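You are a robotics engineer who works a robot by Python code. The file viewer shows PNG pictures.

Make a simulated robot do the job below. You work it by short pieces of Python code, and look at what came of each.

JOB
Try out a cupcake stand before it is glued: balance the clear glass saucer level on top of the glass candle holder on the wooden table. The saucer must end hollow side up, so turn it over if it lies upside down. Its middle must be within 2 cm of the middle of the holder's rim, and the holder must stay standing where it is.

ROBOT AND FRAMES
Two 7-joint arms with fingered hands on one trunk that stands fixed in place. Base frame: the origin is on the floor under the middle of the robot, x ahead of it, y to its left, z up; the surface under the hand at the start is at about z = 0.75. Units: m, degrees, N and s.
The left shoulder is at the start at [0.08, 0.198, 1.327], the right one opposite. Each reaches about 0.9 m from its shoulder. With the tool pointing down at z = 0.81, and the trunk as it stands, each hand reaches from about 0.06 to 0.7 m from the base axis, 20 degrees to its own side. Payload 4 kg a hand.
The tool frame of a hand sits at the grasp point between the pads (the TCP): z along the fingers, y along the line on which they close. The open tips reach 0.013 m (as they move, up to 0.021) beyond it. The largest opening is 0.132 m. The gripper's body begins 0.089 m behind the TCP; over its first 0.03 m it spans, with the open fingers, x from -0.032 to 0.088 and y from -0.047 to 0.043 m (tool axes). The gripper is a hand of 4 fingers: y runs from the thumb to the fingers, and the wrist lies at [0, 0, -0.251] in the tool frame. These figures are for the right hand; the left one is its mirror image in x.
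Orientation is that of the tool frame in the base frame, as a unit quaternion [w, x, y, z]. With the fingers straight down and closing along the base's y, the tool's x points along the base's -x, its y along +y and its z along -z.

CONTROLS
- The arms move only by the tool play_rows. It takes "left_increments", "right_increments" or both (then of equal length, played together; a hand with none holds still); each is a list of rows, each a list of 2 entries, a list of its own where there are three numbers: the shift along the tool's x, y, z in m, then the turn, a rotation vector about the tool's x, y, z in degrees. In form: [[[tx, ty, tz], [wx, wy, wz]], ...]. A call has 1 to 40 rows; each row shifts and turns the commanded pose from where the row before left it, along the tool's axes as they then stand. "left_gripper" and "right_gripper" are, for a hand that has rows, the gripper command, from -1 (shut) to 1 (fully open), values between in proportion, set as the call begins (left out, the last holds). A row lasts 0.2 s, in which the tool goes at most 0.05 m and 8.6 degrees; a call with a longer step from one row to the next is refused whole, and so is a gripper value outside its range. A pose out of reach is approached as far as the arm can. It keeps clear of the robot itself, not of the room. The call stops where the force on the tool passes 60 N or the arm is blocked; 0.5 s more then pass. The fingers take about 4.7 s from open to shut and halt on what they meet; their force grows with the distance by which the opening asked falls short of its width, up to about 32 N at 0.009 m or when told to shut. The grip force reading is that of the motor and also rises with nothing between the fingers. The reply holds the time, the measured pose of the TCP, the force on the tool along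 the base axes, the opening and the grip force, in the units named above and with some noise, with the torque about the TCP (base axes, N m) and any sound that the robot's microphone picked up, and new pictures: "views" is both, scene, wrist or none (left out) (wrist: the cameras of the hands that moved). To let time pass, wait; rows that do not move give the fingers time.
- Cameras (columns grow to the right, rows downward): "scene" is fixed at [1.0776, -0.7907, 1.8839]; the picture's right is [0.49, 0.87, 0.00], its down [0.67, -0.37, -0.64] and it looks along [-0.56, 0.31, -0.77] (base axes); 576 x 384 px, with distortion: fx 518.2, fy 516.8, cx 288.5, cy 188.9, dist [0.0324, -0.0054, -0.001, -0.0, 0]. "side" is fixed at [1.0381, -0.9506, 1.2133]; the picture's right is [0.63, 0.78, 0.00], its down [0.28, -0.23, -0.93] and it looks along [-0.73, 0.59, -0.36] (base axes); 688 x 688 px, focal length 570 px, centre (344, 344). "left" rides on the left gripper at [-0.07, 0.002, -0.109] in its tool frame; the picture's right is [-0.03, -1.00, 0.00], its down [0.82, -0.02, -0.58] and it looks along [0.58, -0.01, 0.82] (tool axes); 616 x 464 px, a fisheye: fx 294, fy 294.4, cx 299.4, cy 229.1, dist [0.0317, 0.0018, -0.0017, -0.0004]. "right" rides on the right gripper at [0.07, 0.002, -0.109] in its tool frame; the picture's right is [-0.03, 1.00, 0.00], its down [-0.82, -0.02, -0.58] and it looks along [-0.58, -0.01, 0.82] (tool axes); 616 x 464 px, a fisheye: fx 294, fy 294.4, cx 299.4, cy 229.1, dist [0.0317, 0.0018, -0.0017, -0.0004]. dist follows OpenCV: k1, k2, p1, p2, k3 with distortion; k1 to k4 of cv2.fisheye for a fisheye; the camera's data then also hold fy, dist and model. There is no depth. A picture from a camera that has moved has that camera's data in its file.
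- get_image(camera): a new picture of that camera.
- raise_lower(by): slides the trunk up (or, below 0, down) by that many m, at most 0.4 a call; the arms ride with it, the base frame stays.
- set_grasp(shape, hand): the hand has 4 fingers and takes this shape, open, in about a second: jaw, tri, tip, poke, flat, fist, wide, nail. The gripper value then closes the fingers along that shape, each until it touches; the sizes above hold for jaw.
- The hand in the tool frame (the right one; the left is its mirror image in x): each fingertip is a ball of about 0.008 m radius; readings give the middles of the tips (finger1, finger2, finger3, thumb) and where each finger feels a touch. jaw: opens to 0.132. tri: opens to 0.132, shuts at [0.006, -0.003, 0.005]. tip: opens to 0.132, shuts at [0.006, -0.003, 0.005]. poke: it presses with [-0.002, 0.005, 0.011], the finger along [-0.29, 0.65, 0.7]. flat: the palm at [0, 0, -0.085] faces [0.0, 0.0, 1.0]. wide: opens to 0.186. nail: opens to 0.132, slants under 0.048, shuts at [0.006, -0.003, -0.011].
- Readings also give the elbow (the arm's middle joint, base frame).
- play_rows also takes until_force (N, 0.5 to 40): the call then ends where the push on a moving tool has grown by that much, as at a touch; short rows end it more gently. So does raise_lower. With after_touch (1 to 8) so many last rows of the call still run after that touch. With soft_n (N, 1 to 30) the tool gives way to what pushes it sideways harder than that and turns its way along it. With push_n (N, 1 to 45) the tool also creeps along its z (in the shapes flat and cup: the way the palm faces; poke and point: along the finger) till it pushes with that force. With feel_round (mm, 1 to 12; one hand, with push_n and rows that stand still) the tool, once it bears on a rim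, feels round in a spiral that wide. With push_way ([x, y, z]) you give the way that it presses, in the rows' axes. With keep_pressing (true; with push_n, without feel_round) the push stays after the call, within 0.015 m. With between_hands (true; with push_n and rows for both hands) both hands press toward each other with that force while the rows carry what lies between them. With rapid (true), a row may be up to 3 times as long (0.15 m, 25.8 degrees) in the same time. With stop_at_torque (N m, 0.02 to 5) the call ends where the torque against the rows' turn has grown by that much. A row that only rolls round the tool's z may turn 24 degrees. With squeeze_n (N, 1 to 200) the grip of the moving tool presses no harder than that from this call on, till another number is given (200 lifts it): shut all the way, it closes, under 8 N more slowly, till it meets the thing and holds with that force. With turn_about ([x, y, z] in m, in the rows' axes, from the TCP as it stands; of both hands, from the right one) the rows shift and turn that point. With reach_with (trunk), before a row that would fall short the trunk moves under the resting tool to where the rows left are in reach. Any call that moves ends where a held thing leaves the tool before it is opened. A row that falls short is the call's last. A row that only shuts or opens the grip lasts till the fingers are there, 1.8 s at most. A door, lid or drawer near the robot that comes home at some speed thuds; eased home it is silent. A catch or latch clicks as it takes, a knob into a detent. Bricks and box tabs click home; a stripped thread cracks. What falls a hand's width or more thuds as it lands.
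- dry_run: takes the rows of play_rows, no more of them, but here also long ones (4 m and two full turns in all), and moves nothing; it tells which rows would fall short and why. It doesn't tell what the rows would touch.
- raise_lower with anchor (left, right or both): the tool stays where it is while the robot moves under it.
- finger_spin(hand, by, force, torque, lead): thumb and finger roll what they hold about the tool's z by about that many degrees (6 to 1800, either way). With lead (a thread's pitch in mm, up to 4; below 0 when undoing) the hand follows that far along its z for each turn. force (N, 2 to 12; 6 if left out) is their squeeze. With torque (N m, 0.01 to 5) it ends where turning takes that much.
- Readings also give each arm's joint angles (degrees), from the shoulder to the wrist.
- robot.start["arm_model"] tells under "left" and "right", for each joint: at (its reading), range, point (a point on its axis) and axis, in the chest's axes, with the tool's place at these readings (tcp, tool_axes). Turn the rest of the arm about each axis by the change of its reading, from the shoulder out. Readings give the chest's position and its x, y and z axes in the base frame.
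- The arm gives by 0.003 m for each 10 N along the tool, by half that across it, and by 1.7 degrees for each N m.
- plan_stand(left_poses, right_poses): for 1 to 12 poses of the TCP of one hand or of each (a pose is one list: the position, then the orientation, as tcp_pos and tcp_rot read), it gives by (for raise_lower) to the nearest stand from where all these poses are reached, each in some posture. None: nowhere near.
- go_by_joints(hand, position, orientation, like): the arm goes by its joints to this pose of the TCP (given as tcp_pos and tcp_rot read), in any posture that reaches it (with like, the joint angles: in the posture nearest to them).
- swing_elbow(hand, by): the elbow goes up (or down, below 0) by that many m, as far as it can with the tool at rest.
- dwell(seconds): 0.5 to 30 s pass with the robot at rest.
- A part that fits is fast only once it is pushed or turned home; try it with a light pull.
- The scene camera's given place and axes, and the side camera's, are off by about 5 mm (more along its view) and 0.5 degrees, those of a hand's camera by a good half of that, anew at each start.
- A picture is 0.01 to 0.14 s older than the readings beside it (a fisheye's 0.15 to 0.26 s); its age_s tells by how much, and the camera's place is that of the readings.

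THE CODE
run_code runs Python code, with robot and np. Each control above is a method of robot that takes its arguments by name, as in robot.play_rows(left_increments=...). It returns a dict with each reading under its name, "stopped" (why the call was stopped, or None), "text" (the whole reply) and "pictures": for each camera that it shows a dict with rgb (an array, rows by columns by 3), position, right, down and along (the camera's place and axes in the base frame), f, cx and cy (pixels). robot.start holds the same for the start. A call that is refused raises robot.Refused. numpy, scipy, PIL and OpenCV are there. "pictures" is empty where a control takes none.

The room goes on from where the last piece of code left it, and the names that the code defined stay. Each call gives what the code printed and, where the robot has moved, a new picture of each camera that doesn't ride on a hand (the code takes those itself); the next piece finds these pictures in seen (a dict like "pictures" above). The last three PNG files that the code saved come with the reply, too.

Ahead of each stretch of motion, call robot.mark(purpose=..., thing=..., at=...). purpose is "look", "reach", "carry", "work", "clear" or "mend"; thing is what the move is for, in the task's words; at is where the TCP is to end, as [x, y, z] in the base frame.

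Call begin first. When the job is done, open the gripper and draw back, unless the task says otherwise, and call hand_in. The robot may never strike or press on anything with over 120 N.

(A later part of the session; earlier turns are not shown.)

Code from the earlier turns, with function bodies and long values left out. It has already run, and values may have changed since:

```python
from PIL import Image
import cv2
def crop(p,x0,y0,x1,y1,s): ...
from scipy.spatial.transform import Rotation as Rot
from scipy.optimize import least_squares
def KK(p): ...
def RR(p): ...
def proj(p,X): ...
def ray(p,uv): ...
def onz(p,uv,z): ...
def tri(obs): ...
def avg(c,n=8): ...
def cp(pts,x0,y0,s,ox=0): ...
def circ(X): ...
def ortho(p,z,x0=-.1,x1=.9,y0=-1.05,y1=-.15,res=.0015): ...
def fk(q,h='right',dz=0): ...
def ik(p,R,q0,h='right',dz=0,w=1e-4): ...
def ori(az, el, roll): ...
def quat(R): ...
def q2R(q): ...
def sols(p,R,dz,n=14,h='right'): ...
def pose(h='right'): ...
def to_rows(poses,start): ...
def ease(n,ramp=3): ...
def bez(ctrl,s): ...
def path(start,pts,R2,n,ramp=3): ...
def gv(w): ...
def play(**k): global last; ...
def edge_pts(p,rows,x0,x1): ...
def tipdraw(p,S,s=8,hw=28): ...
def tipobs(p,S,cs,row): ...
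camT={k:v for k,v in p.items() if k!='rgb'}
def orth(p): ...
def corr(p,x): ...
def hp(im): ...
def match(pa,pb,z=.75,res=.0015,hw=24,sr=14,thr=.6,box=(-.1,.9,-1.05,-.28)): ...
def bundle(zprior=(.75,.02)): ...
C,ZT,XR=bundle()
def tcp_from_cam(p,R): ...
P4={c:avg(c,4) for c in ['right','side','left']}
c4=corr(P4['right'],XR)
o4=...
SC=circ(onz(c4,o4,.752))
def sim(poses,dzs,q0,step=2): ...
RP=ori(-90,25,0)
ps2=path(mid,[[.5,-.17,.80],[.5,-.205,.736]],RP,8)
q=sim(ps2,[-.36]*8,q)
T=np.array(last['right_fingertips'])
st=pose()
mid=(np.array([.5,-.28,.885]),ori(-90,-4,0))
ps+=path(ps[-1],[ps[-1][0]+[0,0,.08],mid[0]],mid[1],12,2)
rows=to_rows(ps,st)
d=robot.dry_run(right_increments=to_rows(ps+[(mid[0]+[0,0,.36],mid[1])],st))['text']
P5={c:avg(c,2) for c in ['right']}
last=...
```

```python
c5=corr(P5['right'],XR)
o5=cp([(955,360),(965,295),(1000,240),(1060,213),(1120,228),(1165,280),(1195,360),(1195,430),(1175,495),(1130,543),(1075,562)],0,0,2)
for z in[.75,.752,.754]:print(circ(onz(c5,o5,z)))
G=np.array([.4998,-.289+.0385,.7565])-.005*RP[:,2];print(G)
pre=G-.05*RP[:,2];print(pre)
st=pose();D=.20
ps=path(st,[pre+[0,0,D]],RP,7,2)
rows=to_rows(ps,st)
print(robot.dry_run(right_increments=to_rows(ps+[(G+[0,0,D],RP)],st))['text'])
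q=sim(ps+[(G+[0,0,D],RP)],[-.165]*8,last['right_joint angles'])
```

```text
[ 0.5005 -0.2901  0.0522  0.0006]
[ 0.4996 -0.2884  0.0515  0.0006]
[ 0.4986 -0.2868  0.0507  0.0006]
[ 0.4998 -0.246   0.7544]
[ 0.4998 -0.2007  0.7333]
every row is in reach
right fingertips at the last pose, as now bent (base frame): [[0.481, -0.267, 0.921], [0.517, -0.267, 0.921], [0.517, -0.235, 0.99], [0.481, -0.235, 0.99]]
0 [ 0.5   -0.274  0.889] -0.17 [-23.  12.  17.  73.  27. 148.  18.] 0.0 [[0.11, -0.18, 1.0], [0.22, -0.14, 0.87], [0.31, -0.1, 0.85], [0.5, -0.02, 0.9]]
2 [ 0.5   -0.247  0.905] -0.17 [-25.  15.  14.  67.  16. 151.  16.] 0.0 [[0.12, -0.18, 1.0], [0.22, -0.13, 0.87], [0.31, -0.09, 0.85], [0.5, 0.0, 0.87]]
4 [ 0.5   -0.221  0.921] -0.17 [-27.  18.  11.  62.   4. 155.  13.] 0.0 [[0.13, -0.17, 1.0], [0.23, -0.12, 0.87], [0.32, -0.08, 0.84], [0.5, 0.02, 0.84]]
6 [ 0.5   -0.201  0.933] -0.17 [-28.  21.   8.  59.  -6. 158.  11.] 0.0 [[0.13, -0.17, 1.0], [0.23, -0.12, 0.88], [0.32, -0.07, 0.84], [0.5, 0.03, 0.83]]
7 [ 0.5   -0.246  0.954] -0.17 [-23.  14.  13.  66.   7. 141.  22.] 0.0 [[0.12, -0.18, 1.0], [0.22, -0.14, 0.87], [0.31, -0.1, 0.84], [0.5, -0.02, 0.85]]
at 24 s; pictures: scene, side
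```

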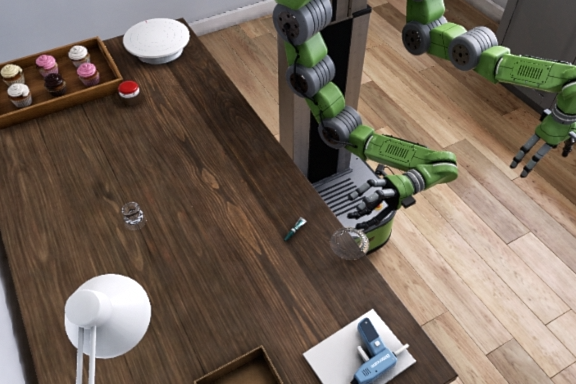

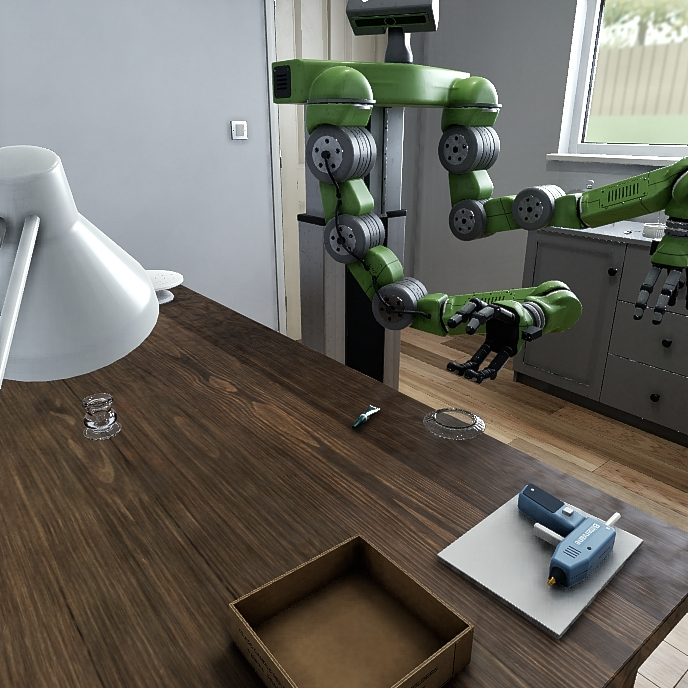

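```python
robot.mark(purpose='reach',thing='clear glass saucer',at=pre.tolist())
play(right_increments=rows,right_gripper=gv(.022))
p_,R_=pose();tips=np.array(last['right_fingertips'])@R_.T+p_;print(tips)
if not last['stopped'] and tips[:,1].min()>-.22:
    last=robot.raise_lower(by=-D);print(last['text'])
P6={c:avg(c,3) for c in ['right','side','left']}; S6=last
Image.fromarray(crop(P6['right'],0,0,616,464,2)).save('h.png')
```

```text
t: 26.4
left_tcp_pos: [0.5791, 0.2497, 0.8642]
left_tcp_rot: [-0.001, 0.0, 1.0, -0.001]
left_force: [0.0, 0.5, 0.1]
left_ft_torque: [0.01, 0.0, 0.0]
left_grip_width: 0.1317
left_gripper_force: 0.1
left_shape: jaw
left_fingertips: [[-0.0179, 0.0745, 0.005], [0.0175, 0.0738, 0.0053], [0.0186, -0.0744, 0.0051], [-0.0181, -0.074, 0.0049]]
left_joint angles: [6.0, 12.3, 80.3, 18.8, 122.3, 144.9, -153.7]
left_elbow: [0.2798, 0.2165, 1.0427]
right_tcp_pos: [0.4989, -0.2016, 0.9318]
right_tcp_rot: [-0.003, 0.003, -0.539, 0.842]
right_force: [-0.1, 0.5, 0.6]
right_ft_torque: [-0.04, 0.0, -0.03]
right_grip_width: 0.0215
right_gripper_force: 0.0
right_shape: jaw
right_fingertips: [[0.0177, 0.0183, 0.0055], [-0.018, 0.0182, 0.005], [-0.0175, -0.0179, 0.005], [0.018, -0.0186, 0.0044]]
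right_joint angles: [-28.3, 19.1, 9.7, 59.7, -4.2, 156.4, 11.8]
right_elbow: [0.2266, -0.1156, 0.873]
right joints allow a turn about the tool's z of: [160.0, -180.0]
trunk travel left (down, up): [-0.57, 0.27]
chest position: [0.0028, 0.0005, 1.1602]
chest axes: [[1.0, 0.0, -0.0027], [0.0, 1.0, -0.0007], [0.0027, 0.0007, 1.0]]
[[ 0.4813 -0.2144  0.9175]
 [ 0.517  -0.2136  0.9173]
 [ 0.5164 -0.1985  0.9501]
 [ 0.4809 -0.198   0.9506]]
t: 29.4
left_tcp_pos: [0.5791, 0.2495, 0.6648]
left_tcp_rot: [-0.001, 0.0, 1.0, -0.001]
left_force: [-0.6, -0.5, 0.1]
left_ft_torque: [0.0, -0.02, 0.04]
left_grip_width: 0.1317
left_gripper_force: 0.1
left_shape: jaw
left_fingertips: [[-0.0179, 0.0745, 0.005], [0.0175, 0.0738, 0.0053], [0.0186, -0.0744, 0.0051], [-0.0181, -0.074, 0.0049]]
left_joint angles: [5.9, 12.4, 80.4, 18.6, 122.3, 144.9, -153.6]
left_elbow: [0.2805, 0.2154, 0.843]
right_tcp_pos: [0.499, -0.2031, 0.733]
right_tcp_rot: [-0.003, 0.002, -0.54, 0.842]
right_force: [-0.2, -0.2, 0.1]
right_ft_torque: [-0.05, -0.01, 0.01]
right_grip_width: 0.0215
right_gripper_force: 0.0
right_shape: jaw
right_fingertips: [[0.0177, 0.0183, 0.0055], [-0.018, 0.0182, 0.005], [-0.0175, -0.0179, 0.005], [0.018, -0.0186, 0.0044]]
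right_joint angles: [-28.2, 19.2, 9.4, 60.0, -4.0, 156.2, 12.0]
right_elbow: [0.2286, -0.1201, 0.6737]
trunk travel left (down, up): [-0.37, 0.47]
chest position: [0.003, 0.001, 0.961]
chest axes: [[1.0, 0.0, -0.0025], [0.0, 1.0, -0.0006], [0.0025, 0.0006, 1.0]]
at 29 s; pictures: scene, side, h.png
```

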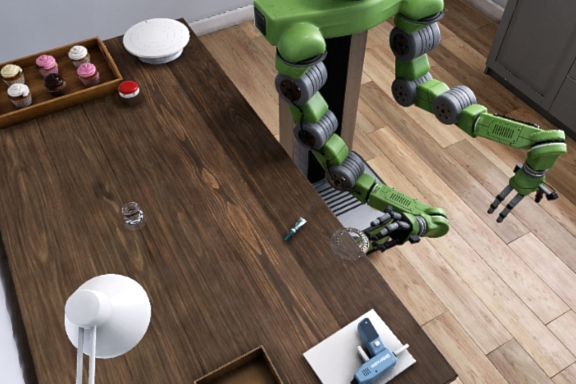

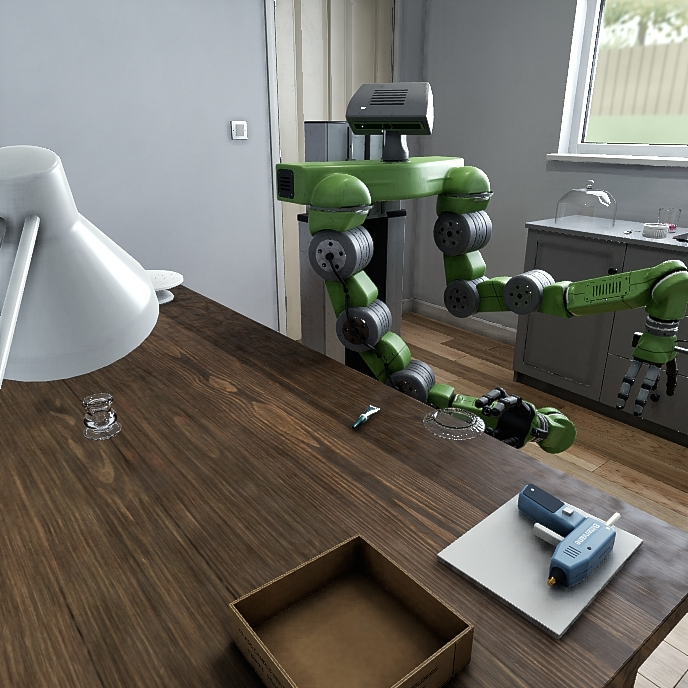

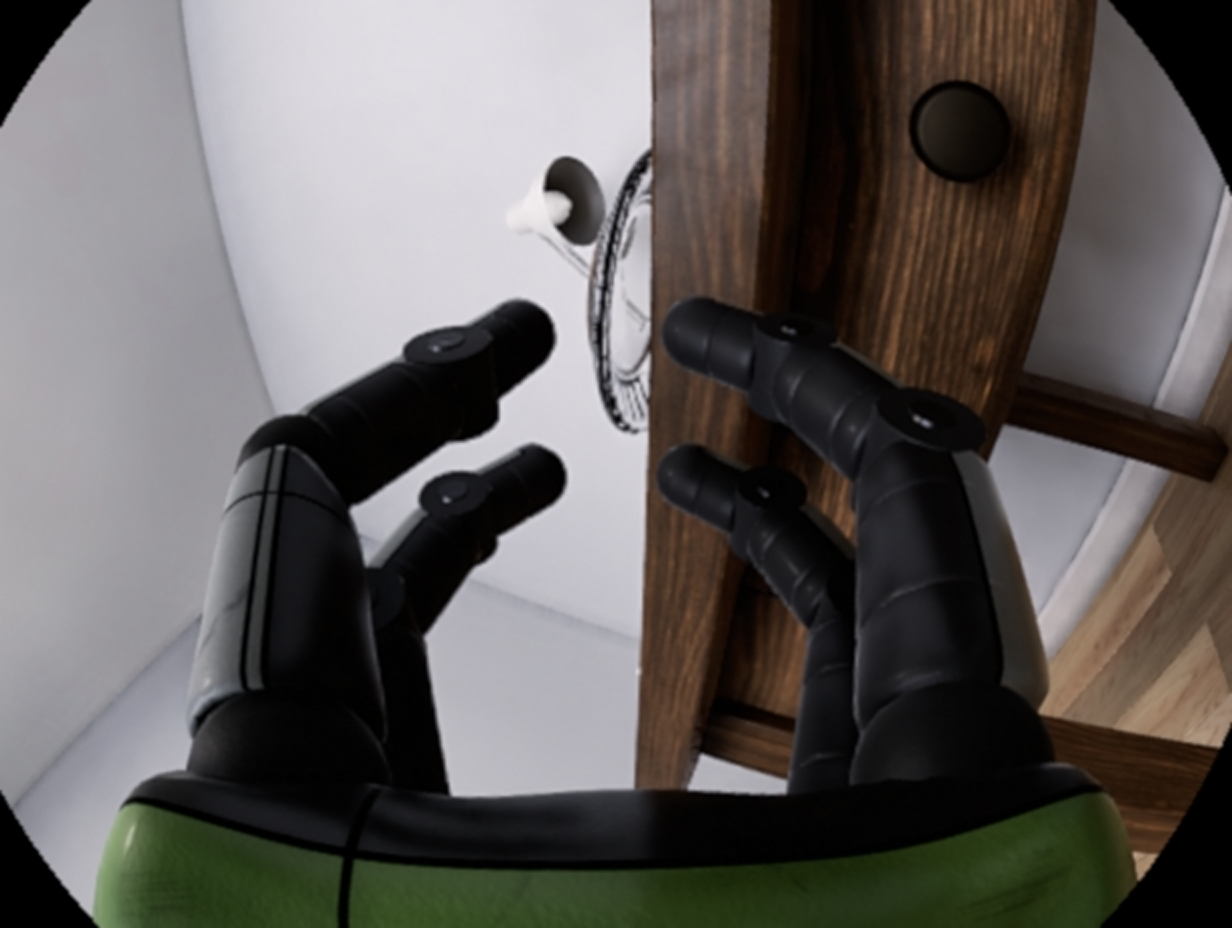

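```python
c6=corr(P6['right'],XR)
th=np.linspace(0,2*np.pi,120)
def ring(c,r,R=np.eye(3)): return np.array(c)+np.c_[r*np.cos(th),r*np.sin(th),0*th]@R.T
def over(c,sets,box,s,gamma=1):
    im=(255*(crop(c,*box,s)/255.)**gamma).astype(np.uint8)
    for X,col in sets:
        for u in (proj(c,X)-box[:2]+.5)*s: cv2.circle(im,(int(u[0]),int(u[1])),1,col,-1)
    return im
sets=[(ring([.4998,-.289,.752],.051),(255,0,0)),(ring([.4998,-.289,.760],.032),(0,160,255)),(np.c_[np.linspace(.4,.6,100),[-.2705]*100,[.75]*100],(0,255,0))]
box=(270,60,350,230)
Image.fromarray(np.hstack([over(c6,[],box,7),over(c6,sets,box,7)])).save('a.png')
print(tcp_from_cam(P6['right'],pose()[1]))
```

```text
[ 0.4986 -0.2025  0.7331]
at 29 s; pictures: a.png
```

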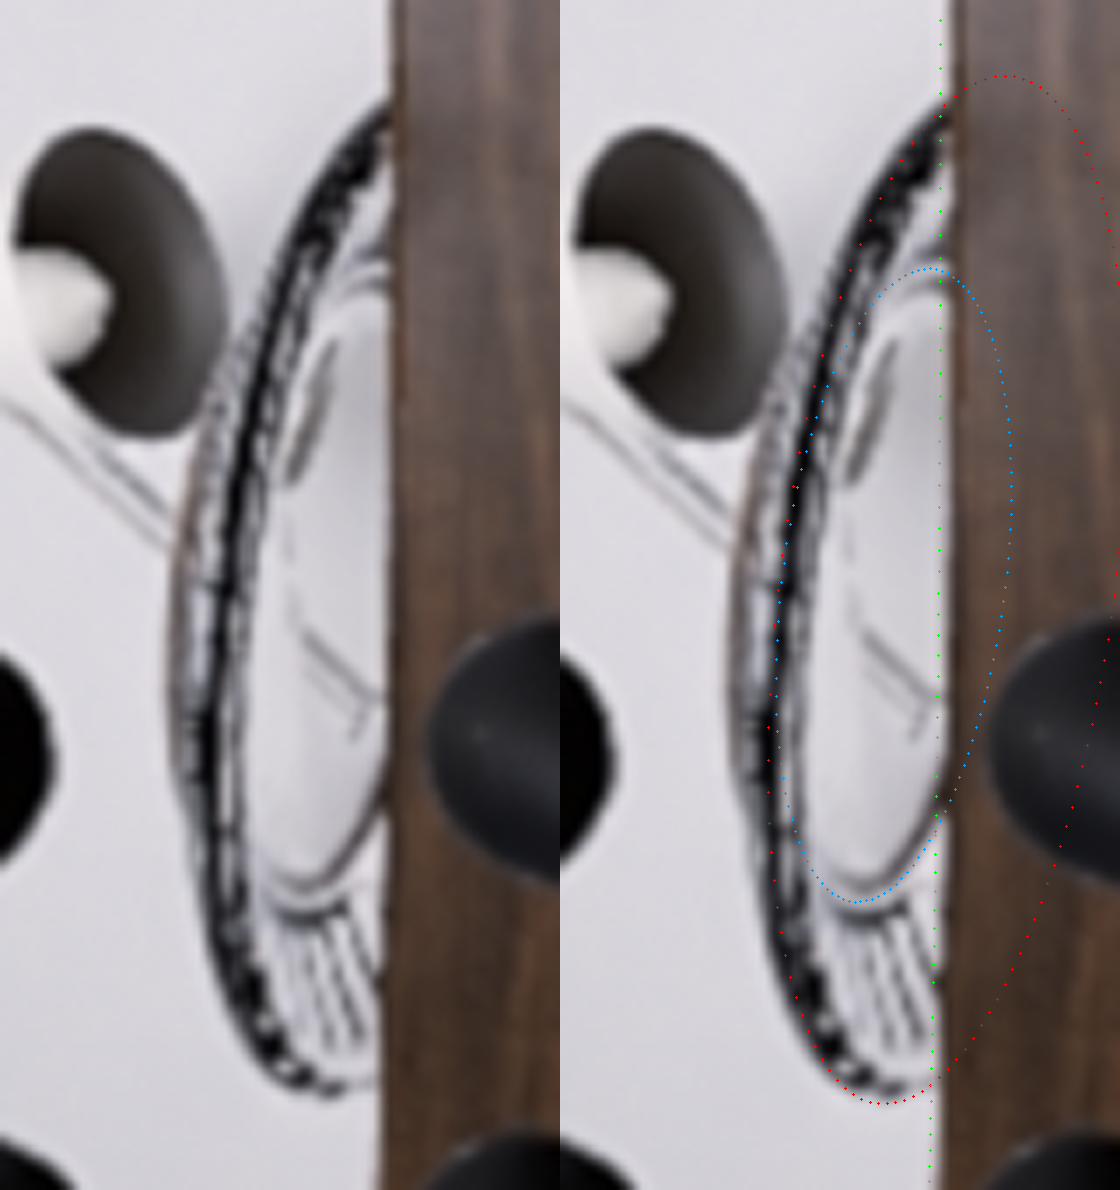

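```python
RP=ori(-90,27.5,0)
G=np.array([.4995,-.289+.038,.7562])-.005*RP[:,2]
st=(np.array([.4988,-.2027,.733]),pose()[1])
robot.mark(purpose='reach',thing='clear glass saucer',at=G.tolist())
play(right_increments=to_rows(path(st,[G],RP,7,2),st),until_force=4)
P7=avg('right',2)
Image.fromarray(crop(P7,150,50,470,330,4)).save('a.png')
if not last['stopped']:
    play(right_increments=[[[0,0,0],[0,0,0]]]*2,right_gripper=-1,squeeze_n=22)
    P8={c:avg(c,3) for c in ['right','side','left']}; S8=last
    Image.fromarray(crop(P8['right'],150,50,470,330,4)).save('h.png')
    Image.fromarray(crop(P8['side'],400,370,530,470,8)).save('b.png')
```

```text
t: 31.9
left_tcp_pos: [0.5802, 0.2483, 0.665]
left_tcp_rot: [-0.001, 0.0, 1.0, -0.001]
left_force: [0.8, -0.2, 0.7]
left_ft_torque: [0.01, 0.01, 0.0]
left_grip_width: 0.1317
left_gripper_force: 0.1
left_shape: jaw
left_fingertips: [[-0.0179, 0.0745, 0.005], [0.0175, 0.0738, 0.0053], [0.0186, -0.0744, 0.0051], [-0.0181, -0.074, 0.0049]]
left_joint angles: [5.9, 12.4, 80.3, 18.6, 122.3, 144.8, -153.6]
left_elbow: [0.2797, 0.2179, 0.8418]
right_tcp_pos: [0.4988, -0.2466, 0.7548]
right_tcp_rot: [0.002, -0.002, -0.518, 0.855]
right_force: [-0.2, 0.1, 0.1]
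right_ft_torque: [0.04, 0.0, -0.02]
right_grip_width: 0.0215
right_gripper_force: 0.0
right_shape: jaw
right_fingertips: [[0.0177, 0.0183, 0.0055], [-0.018, 0.0182, 0.005], [-0.0175, -0.0179, 0.005], [0.018, -0.0186, 0.0044]]
right_joint angles: [-22.6, 13.1, 13.7, 65.2, 5.5, 140.5, 23.0]
right_elbow: [0.2127, -0.1432, 0.6623]
right joints allow a turn about the tool's z of: [150.0, -190.0]
trunk travel left (down, up): [-0.37, 0.47]
chest position: [0.0031, 0.0009, 0.9609]
chest axes: [[1.0, 0.0, -0.0026], [0.0, 1.0, -0.0005], [0.0026, 0.0005, 1.0]]
t: 33.4
left_tcp_pos: [0.5802, 0.2482, 0.665]
left_tcp_rot: [-0.001, 0.0, 1.0, -0.001]
left_force: [-0.1, 0.4, -0.8]
left_mean force: [-0.11, 0.17, -0.11]
left_ft_torque: [-0.02, 0.0, 0.01]
left_grip_width: 0.1317
left_gripper_force: 0.0
left_shape: jaw
left_fingertips: [[-0.0179, 0.0745, 0.005], [0.0175, 0.0738, 0.0053], [0.0186, -0.0744, 0.0051], [-0.0181, -0.074, 0.0049]]
left_joint angles: [5.9, 12.4, 80.3, 18.6, 122.3, 144.8, -153.6]
left_elbow: [0.2797, 0.2179, 0.8418]
right_tcp_pos: [0.4988, -0.2467, 0.7544]
right_tcp_rot: [0.002, -0.002, -0.519, 0.855]
right_force: [-0.6, 0.5, 0.2]
right_mean force: [-0.19, 0.13, -0.14]
right_ft_torque: [0.04, -0.01, -0.02]
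right_grip_width: 0.0005
right_gripper_force: 22.0
right_shape: jaw
right_fingertips: [[0.0179, 0.0073, 0.0052], [-0.0177, 0.0077, 0.0055], [-0.0179, -0.0074, 0.0053], [0.0181, -0.0063, 0.0045]]
right_touch: [[0.0188, 0.0033, 0.0051], [-0.0195, 0.0031, 0.0046], [-0.0176, -0.0024, 0.0047], [0.018, -0.0023, 0.0042]]
right_joint angles: [-22.6, 13.1, 13.7, 65.2, 5.5, 140.5, 23.0]
right_elbow: [0.2122, -0.1423, 0.6634]
right joints allow a turn about the tool's z of: [150.0, -190.0]
trunk travel left (down, up): [-0.37, 0.47]
chest position: [0.0032, 0.0008, 0.9609]
chest axes: [[1.0, 0.0, -0.0027], [0.0, 1.0, -0.0004], [0.0027, 0.0004, 1.0]]
at 33 s; pictures: scene, side, a.png, h.png, b.png
```

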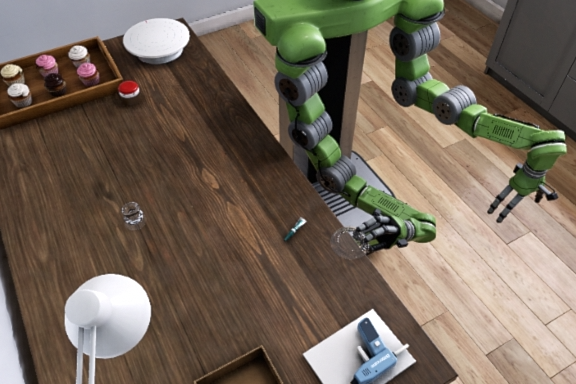

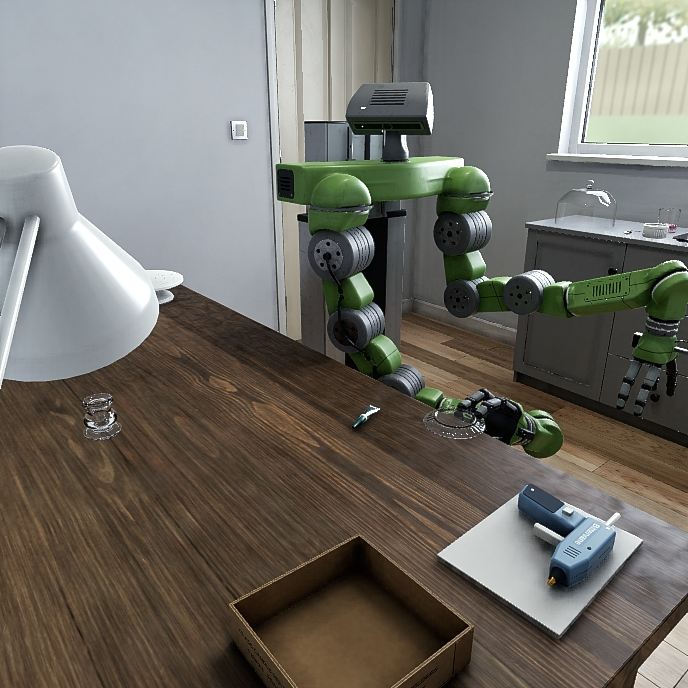

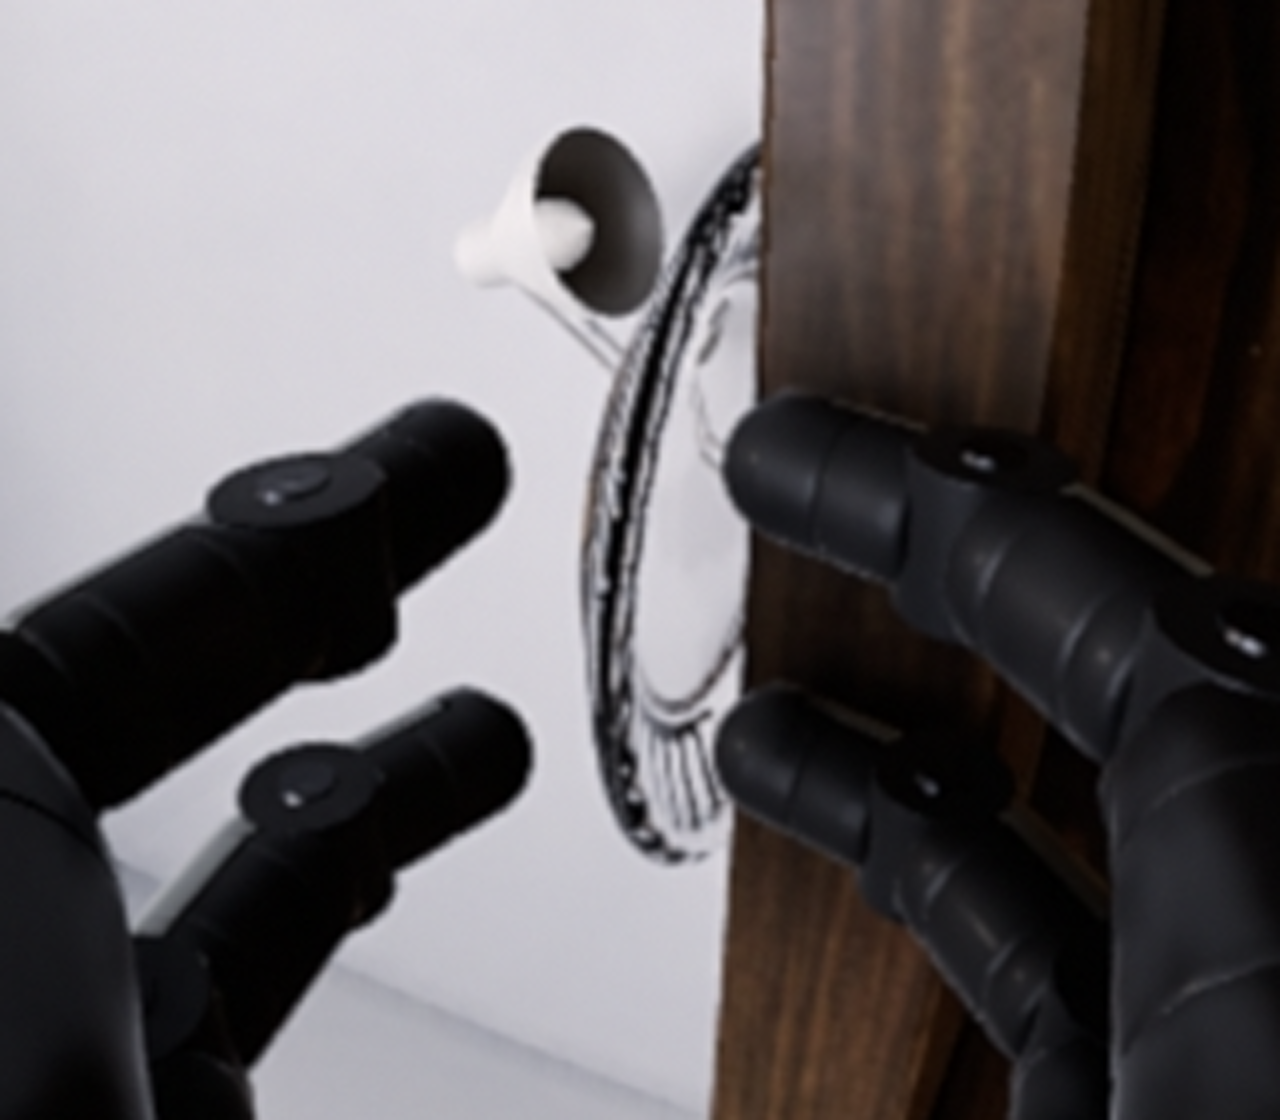

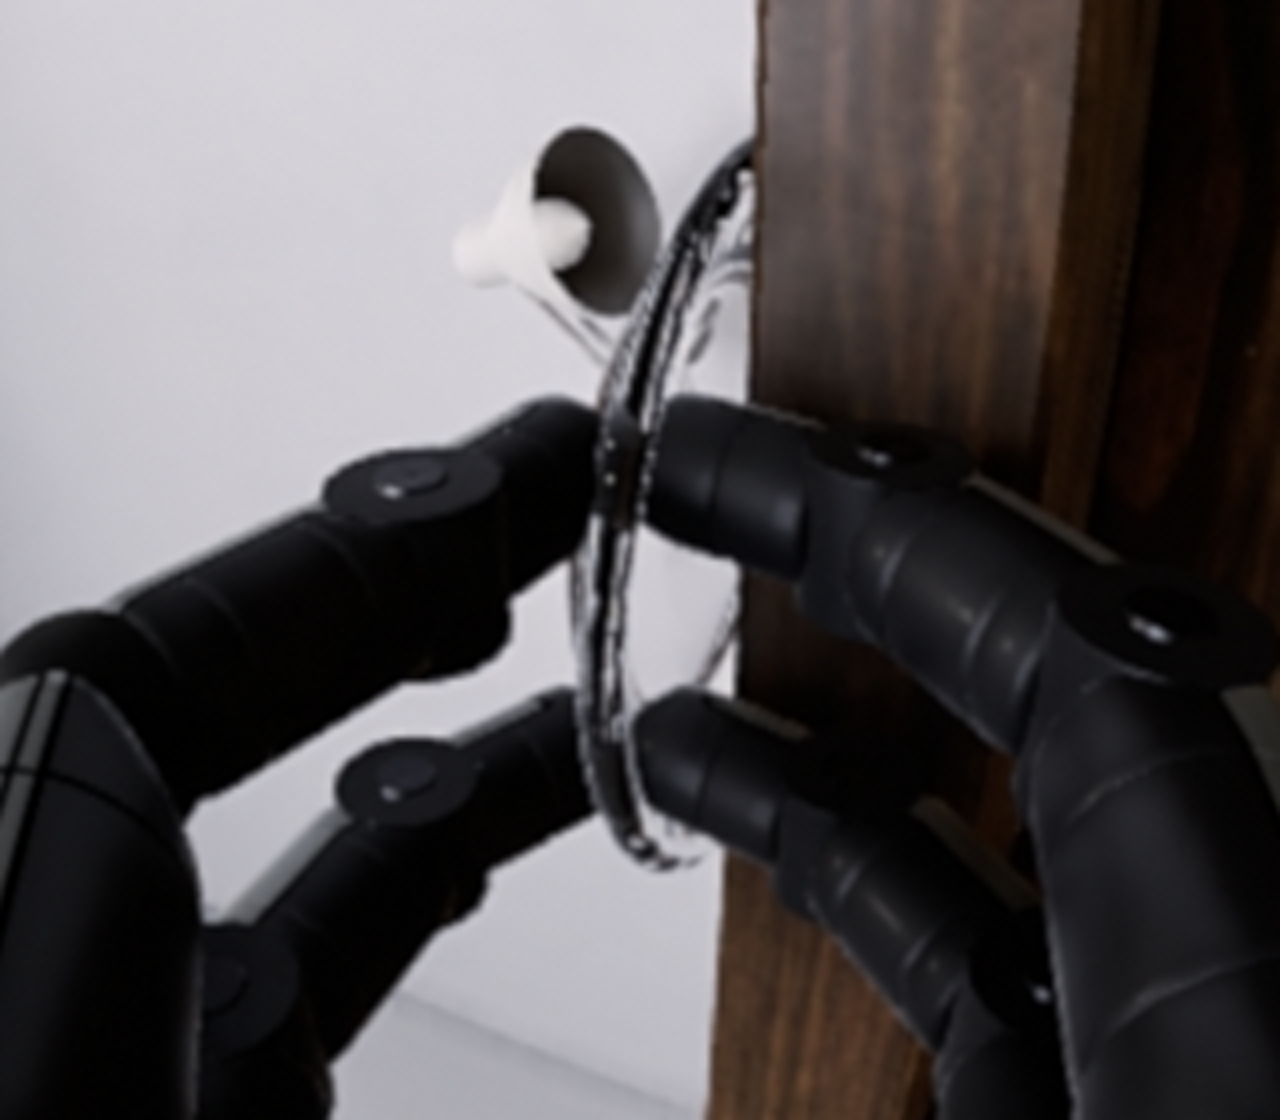

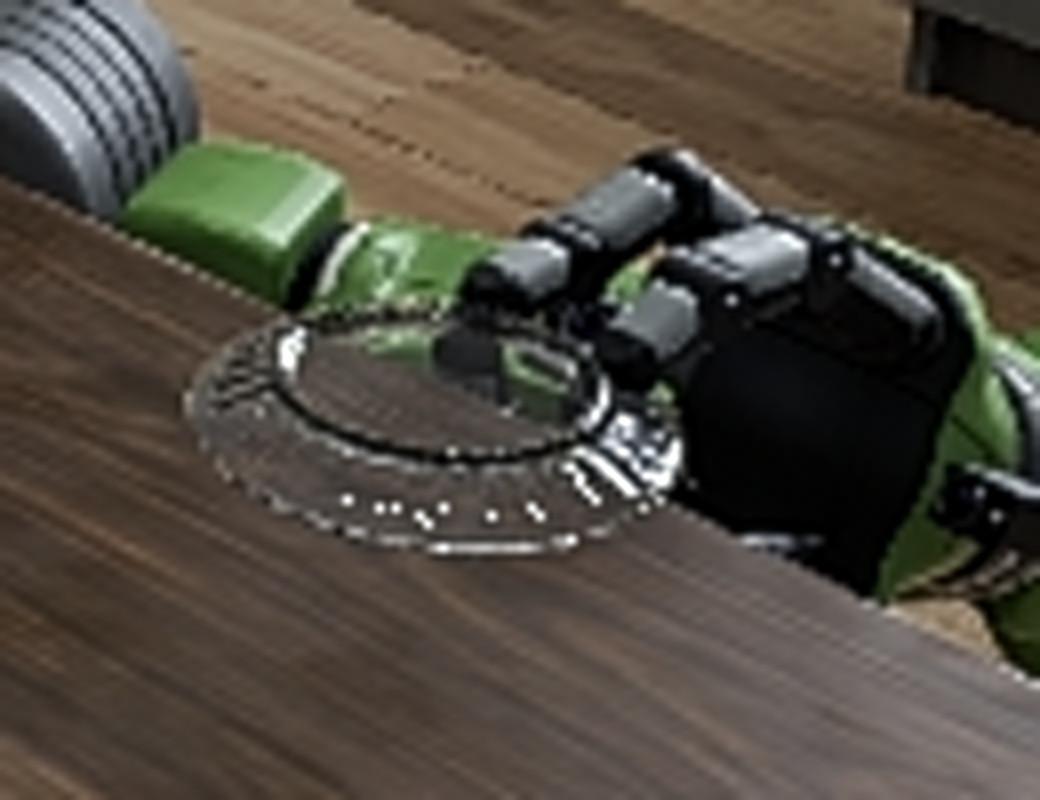

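```python
HC=np.array([.157,-.7495,.807])
def carry(start_p,a0,a1,pts,n,ramp=3):
    out=[]
    for s in ease(n,ramp):
        a=(1-s)*np.array(a0)+s*np.array(a1);out.append((bez([start_p]+pts,s),ori(*a)))
    return out
st=pose()
for B,az in [(.24,-110),(.24,-120)]:
    u=np.array([np.cos(np.radians(az)),np.sin(np.radians(az)),0]);g=HC-.0425*u+[0,0,.05]
    ps=carry(st[0]+[0,0,B],(-90,27.5,0),(az,-26,-180),[[.42,-.55,1.0],g+[.03,.02,.08],g],30)
    q=sim(ps,[-.365+B]*30,last['right_joint angles'],3)
    rows=to_rows([(a-[0,0,B],b) for a,b in ps],st);print(np.linalg.norm(np.array(rows),axis=2).max(0))
    print(robot.dry_run(right_increments=rows)['text'])
```

```text
0 [ 0.496 -0.257  0.995] -0.12 [-22.  12.  14.  66.   8. 138.  22.] 0.0 [[0.11, -0.19, 1.04], [0.21, -0.15, 0.9], [0.3, -0.11, 0.87], [0.5, -0.03, 0.88]]
3 [ 0.469 -0.339  0.994] -0.12 [-13.   2.  20.  77.  22. 126.  13.] 0.0 [[0.09, -0.2, 1.03], [0.18, -0.18, 0.89], [0.28, -0.15, 0.87], [0.48, -0.11, 0.9]]
6 [ 0.432 -0.42   0.989] -0.12 [ -3.  -7.  24.  86.  35. 114.  -1.] 0.0 [[0.06, -0.2, 1.03], [0.15, -0.19, 0.89], [0.25, -0.19, 0.87], [0.45, -0.18, 0.92]]
9 [ 0.39 -0.49  0.98] -0.12 [  8. -13.  28.  92.  48. 104. -16.] 0.0 [[0.04, -0.19, 1.04], [0.12, -0.2, 0.88], [0.22, -0.22, 0.88], [0.42, -0.24, 0.94]]
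12 [ 0.346 -0.55   0.968] -0.12 [ 19. -18.  31.  96.  61.  94. -33.] 0.0 [[0.03, -0.18, 1.04], [0.1, -0.2, 0.89], [0.2, -0.24, 0.88], [0.38, -0.3, 0.95]]
15 [ 0.302 -0.6    0.952] -0.12 [ 30. -22.  35.  97.  73.  86. -52.] 0.0 [[0.03, -0.17, 1.05], [0.09, -0.2, 0.89], [0.18, -0.26, 0.89], [0.35, -0.35, 0.96]]
18 [ 0.261 -0.64   0.934] -0.12 [ 40. -24.  38.  95.  84.  79. -73.] 0.0 [[0.03, -0.15, 1.05], [0.09, -0.2, 0.89], [0.17, -0.27, 0.89], [0.32, -0.4, 0.96]]
21 [ 0.224 -0.671  0.913] -0.12 [ 49. -25.  42.  92.  94.  75. -95.] 0.0 [[0.03, -0.14, 1.05], [0.09, -0.21, 0.9], [0.16, -0.29, 0.9], [0.29, -0.43, 0.97]]
24 [ 0.195 -0.694  0.89 ] -0.12 [  55.  -25.   46.   87.  102.   74. -118.] 0.0 [[0.04, -0.14, 1.05], [0.09, -0.22, 0.91], [0.15, -0.3, 0.9], [0.27, -0.47, 0.97]]
27 [ 0.175 -0.707  0.866] -0.12 [  60.  -24.   50.   81.  108.   75. -140.] 0.0 [[0.05, -0.14, 1.05], [0.1, -0.23, 0.91], [0.15, -0.32, 0.91], [0.25, -0.49, 0.97]]
29 [ 0.172 -0.71   0.857] -0.12 [  61.  -24.   51.   79.  109.   75. -147.] 0.0 [[0.05, -0.14, 1.05], [0.1, -0.23, 0.92], [0.15, -0.32, 0.91], [0.25, -0.5, 0.97]]
[0.0322 7.0222]
every row is in reach
right fingertips at the last pose, as now bent (base frame): [[0.186, -0.723, 0.622], [0.152, -0.71, 0.622], [0.154, -0.705, 0.609], [0.189, -0.717, 0.611]]
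0 [ 0.496 -0.257  0.995] -0.12 [-22.  12.  14.  66.   8. 139.  22.] 0.0 [[0.11, -0.19, 1.04], [0.21, -0.15, 0.9], [0.3, -0.11, 0.87], [0.5, -0.03, 0.88]]
3 [ 0.469 -0.339  0.994] -0.12 [-13.   3.  19.  76.  21. 127.  12.] 0.0 [[0.09, -0.2, 1.03], [0.18, -0.17, 0.89], [0.28, -0.15, 0.87], [0.48, -0.11, 0.9]]
6 [ 0.433 -0.42   0.989] -0.12 [ -3.  -5.  23.  84.  33. 117.  -3.] 0.0 [[0.07, -0.2, 1.03], [0.15, -0.19, 0.89], [0.26, -0.19, 0.87], [0.46, -0.18, 0.92]]
9 [ 0.392 -0.491  0.98 ] -0.12 [  8. -10.  27.  89.  45. 108. -18.] 0.0 [[0.05, -0.19, 1.04], [0.13, -0.21, 0.89], [0.24, -0.22, 0.88], [0.43, -0.25, 0.94]]
12 [ 0.349 -0.551  0.968] -0.12 [ 19. -14.  30.  92.  57. 100. -36.] 0.0 [[0.04, -0.18, 1.04], [0.12, -0.21, 0.89], [0.22, -0.24, 0.88], [0.4, -0.31, 0.95]]
15 [ 0.306 -0.602  0.952] -0.12 [ 29. -16.  33.  92.  67.  94. -54.] 0.0 [[0.04, -0.18, 1.04], [0.11, -0.22, 0.89], [0.2, -0.27, 0.89], [0.38, -0.36, 0.96]]
18 [ 0.266 -0.643  0.934] -0.12 [ 38. -17.  37.  90.  77.  89. -75.] 0.0 [[0.04, -0.17, 1.04], [0.11, -0.22, 0.9], [0.19, -0.29, 0.89], [0.35, -0.41, 0.96]]
21 [ 0.23  -0.674  0.913] -0.12 [ 46. -17.  40.  86.  85.  87. -95.] 0.0 [[0.05, -0.16, 1.04], [0.11, -0.23, 0.9], [0.19, -0.31, 0.9], [0.32, -0.45, 0.97]]
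24 [ 0.201 -0.697  0.89 ] -0.12 [  52.  -16.   43.   81.   91.   87. -116.] 0.0 [[0.05, -0.16, 1.04], [0.12, -0.25, 0.91], [0.18, -0.33, 0.9], [0.3, -0.48, 0.97]]
27 [ 0.182 -0.71   0.866] -0.12 [  56.  -15.   46.   76.   96.   88. -137.] 0.0 [[0.06, -0.16, 1.04], [0.12, -0.26, 0.91], [0.18, -0.35, 0.91], [0.29, -0.51, 0.97]]
29 [ 0.178 -0.713  0.857] -0.12 [  57.  -14.   47.   73.   97.   89. -143.] 0.0 [[0.06, -0.16, 1.04], [0.12, -0.26, 0.92], [0.18, -0.35, 0.91], [0.29, -0.52, 0.97]]
[0.0322 7.2016]
every row is in reach
right fingertips at the last pose, as now bent (base frame): [[0.191, -0.728, 0.622], [0.159, -0.71, 0.622], [0.163, -0.705, 0.609], [0.195, -0.723, 0.61]]
at 33 s; pictures: scene, side
```

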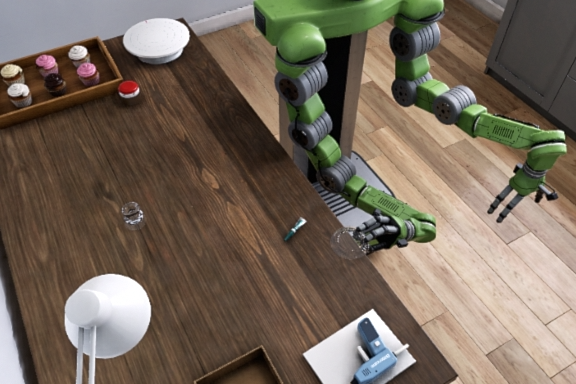

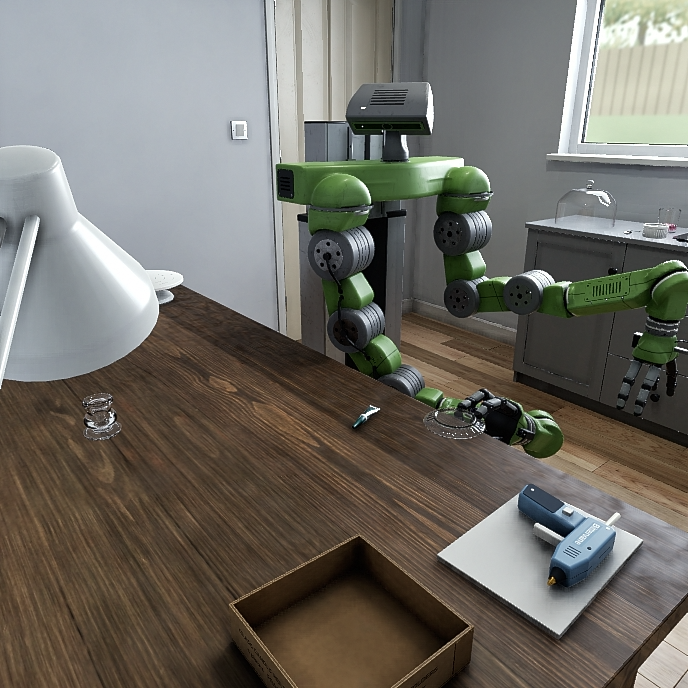

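```python
robot.mark(purpose='carry',thing='clear glass saucer',at=(pose()[0]+[0,0,.24]).tolist())
last=robot.raise_lower(by=.24);print(last['text'])
P9={c:avg(c,3) for c in ['right','side','left','scene']}; S9=last
Image.fromarray(crop(P9['right'],150,50,470,330,4)).save('h.png')
u_=proj(C['side'],pose()[0]+[0,-.03,0])[0].astype(int);print(u_)
Image.fromarray(crop(P9['side'],u_[0]-65,u_[1]-50,u_[0]+65,u_[1]+50,8)).save('b.png')
```

```text
t: 36.8
left_tcp_pos: [0.5797, 0.2487, 0.9049]
left_tcp_rot: [-0.001, 0.0, 1.0, -0.001]
left_force: [0.2, 0.6, 0.1]
left_ft_torque: [0.06, 0.0, 0.02]
left_grip_width: 0.1317
left_gripper_force: 0.1
left_shape: jaw
left_fingertips: [[-0.0179, 0.0745, 0.005], [0.0175, 0.0738, 0.0053], [0.0186, -0.0744, 0.0051], [-0.0181, -0.074, 0.0049]]
left_joint angles: [6.0, 12.1, 80.5, 18.7, 122.3, 144.9, -153.7]
left_elbow: [0.2793, 0.2192, 1.0801]
right_tcp_pos: [0.4988, -0.2471, 0.993]
right_tcp_rot: [0.002, -0.002, -0.519, 0.855]
right_force: [0.0, 0.4, -0.7]
right_ft_torque: [0.04, 0.01, 0.01]
right_grip_width: 0.0006
right_gripper_force: 21.8
right_shape: jaw
right_fingertips: [[0.0179, 0.0073, 0.0052], [-0.0177, 0.0077, 0.0055], [-0.0179, -0.0074, 0.0053], [0.0181, -0.0063, 0.0045]]
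right_touch: [[0.0192, 0.0032, 0.0054], [-0.0189, 0.0028, 0.0048], [-0.0174, -0.0015, 0.0048], [0.0183, -0.0015, 0.0044]]
right_joint angles: [-22.6, 12.8, 14.3, 64.9, 5.6, 140.4, 23.0]
right_elbow: [0.2164, -0.144, 0.9049]
trunk travel left (down, up): [-0.61, 0.23]
chest position: [0.0027, 0.0, 1.2002]
chest axes: [[1.0, 0.0, -0.0029], [0.0, 1.0, -0.0005], [0.0029, 0.0005, 1.0]]
[470 280]
at 37 s; pictures: scene, side, h.png, b.png
```

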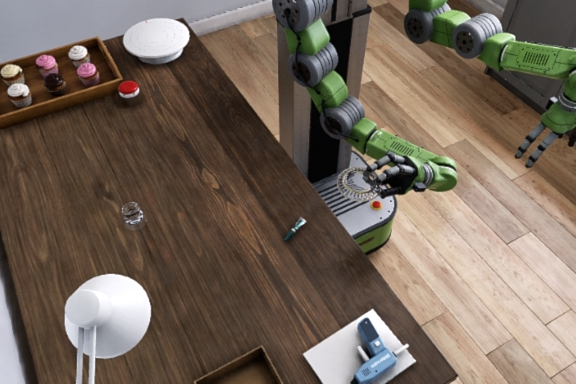

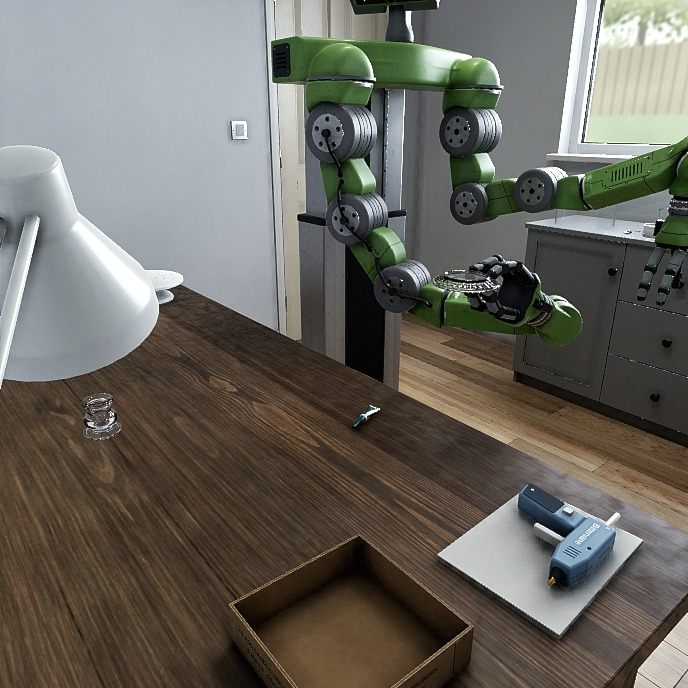

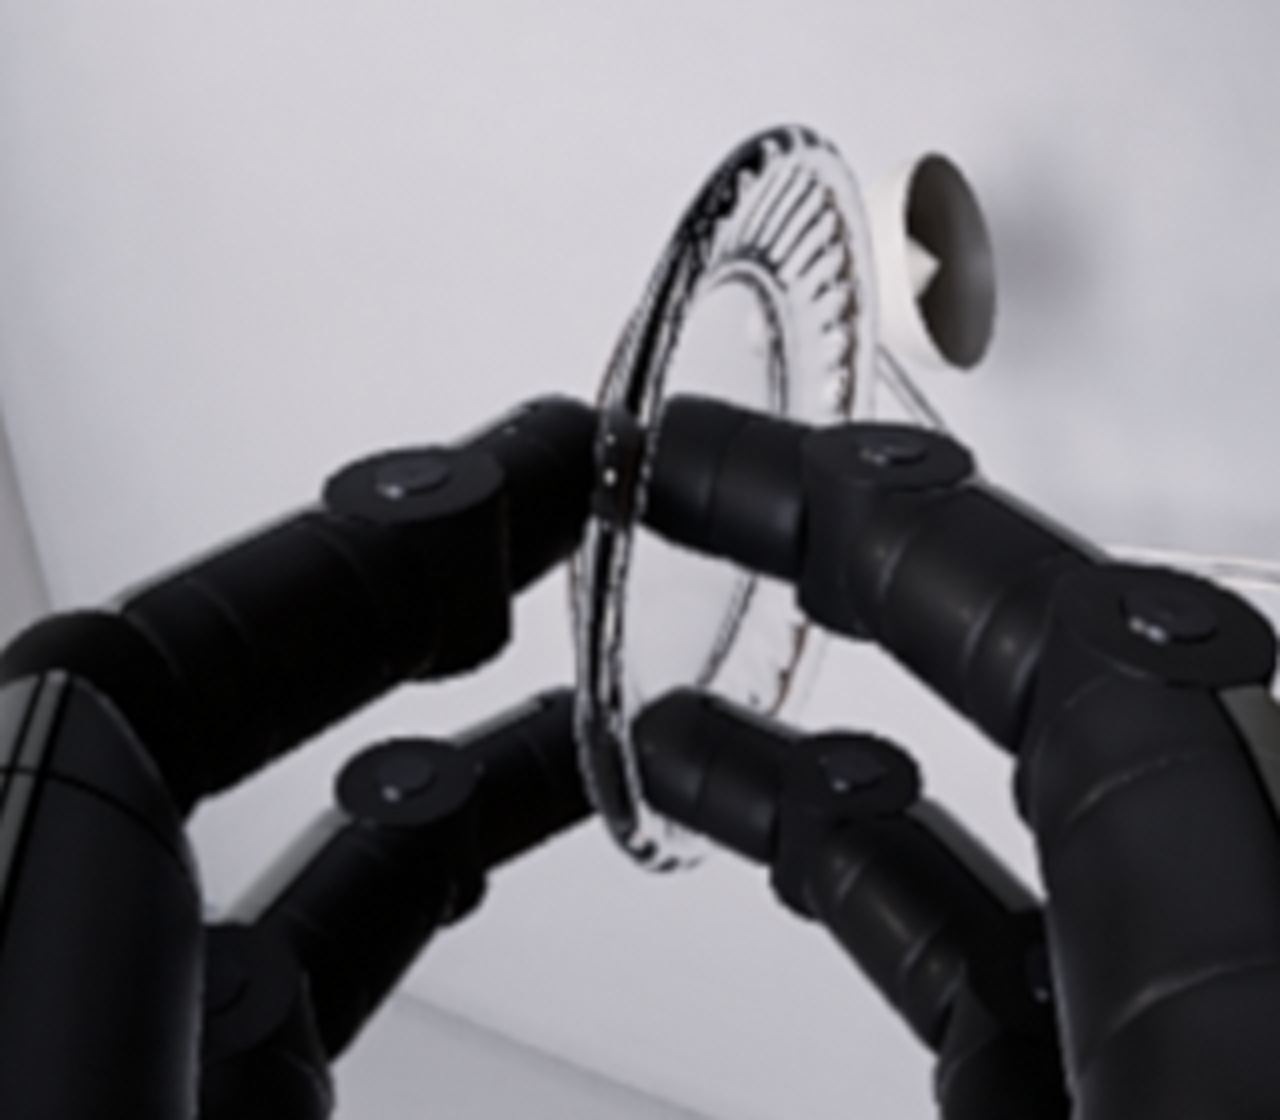

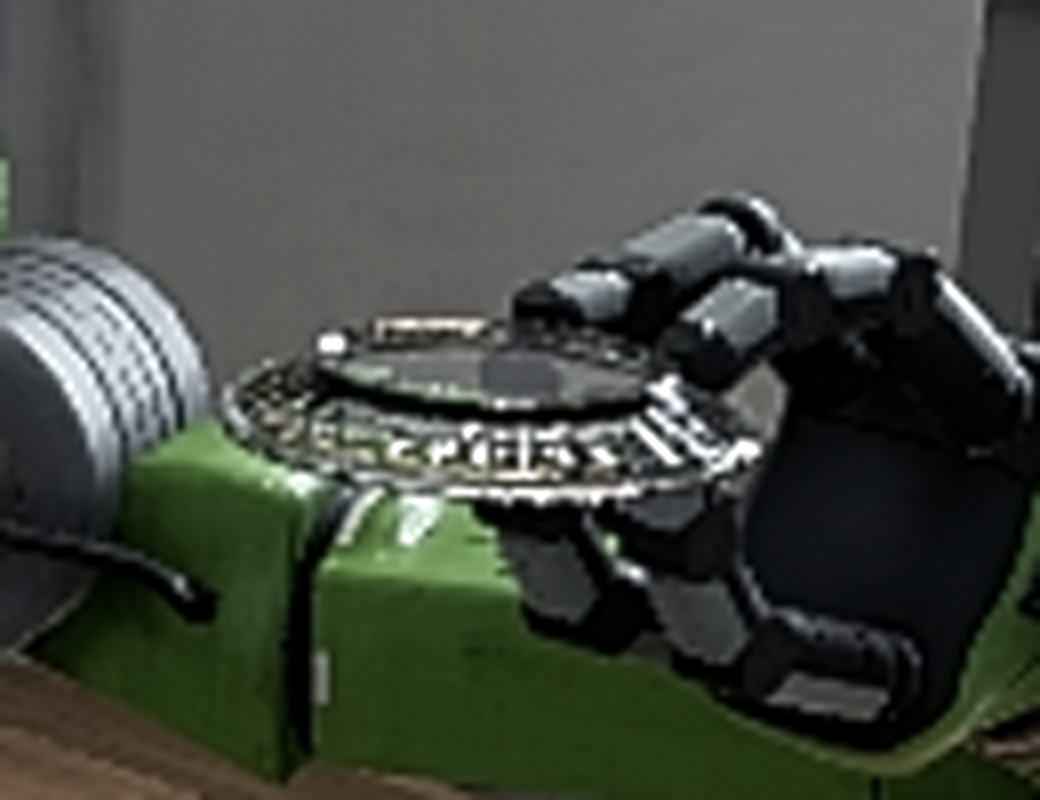

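```python
cT=corr(camT,XR)
th2=np.linspace(0,2*np.pi,1440)
def rimfit(uv,x0=[0,.021,.036,25,0],tube=.0013):
    # rim as a thin torus in the tool frame; uv on its outer outline
    def mk(x):
        n=Rot.from_euler('z',x[4],degrees=True).apply([0,np.cos(np.radians(x[3])),-np.sin(np.radians(x[3]))]) # hollow side
        a=np.cross(n,[0,0,1]);a/=np.linalg.norm(a);b=np.cross(n,a)
        return x[:3]+(.051-tube)*(np.outer(np.cos(th2),a)+np.outer(np.sin(th2),b)),n
    def f(x):
        X,n=mk(x);U=proj(cT,X).astype(np.float32);r=[]
        for w in uv:
            i=np.linalg.norm(U-w,axis=1).argmin()
            r.append(-cv2.pointPolygonTest(U,(float(w[0]),float(w[1])),True)-tube*294/np.linalg.norm(X[i]-cT['position']))
        return np.array(r)
    s=least_squares(lambda y:f(np.array(x0)+(y-1)*[.01,.01,.01,10,10]),np.ones(5),diff_step=1e-2)
    x=np.array(x0)+(s.x-1)*[.01,.01,.01,10,10];print(x,s.fun.round(1));return x[:3],mk(x)[1]
r9=cp([(675,235),(705,180),(745,138),(790,124),(830,140),(860,190),(876,270),(879,350),(875,410),(825,660),(805,715),(705,858),(665,872),(630,855),(600,815)],150,50,4)
cS,nS=rimfit(r9);p_,R_=pose();print(p_+R_@cS,R_@nS)
def frame(n):
    a=np.cross(n,[0,1,0.]);a/=np.linalg.norm(a);return np.c_[a,np.cross(n,a),n]
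cs=dict(C['side']);cs['rgb']=P9['side']['rgb']
Image.fromarray(over(cs,[(ring(p_+R_@cS,.051,frame(R_@nS)),(255,0,0)),(ring(p_+R_@(cS-.011*nS),.032,frame(R_@nS)),(0,160,255))],(u_[0]-65,u_[1]-50,u_[0]+65,u_[1]+50),8)).save('b.png')
```

```text
[-0.0014  0.0203  0.0365 28.0814 -0.7234] [-0.6  0.2  0.3 -0.2  0.1  0.2 -0.1 -0.2 -0.4  0.2  0.5 -0.2 -0.  -0.4  0.6]
[ 0.5    -0.2889  0.9918] [-0.0097  0.0105 -0.9999]
at 37 s; pictures: b.png
```

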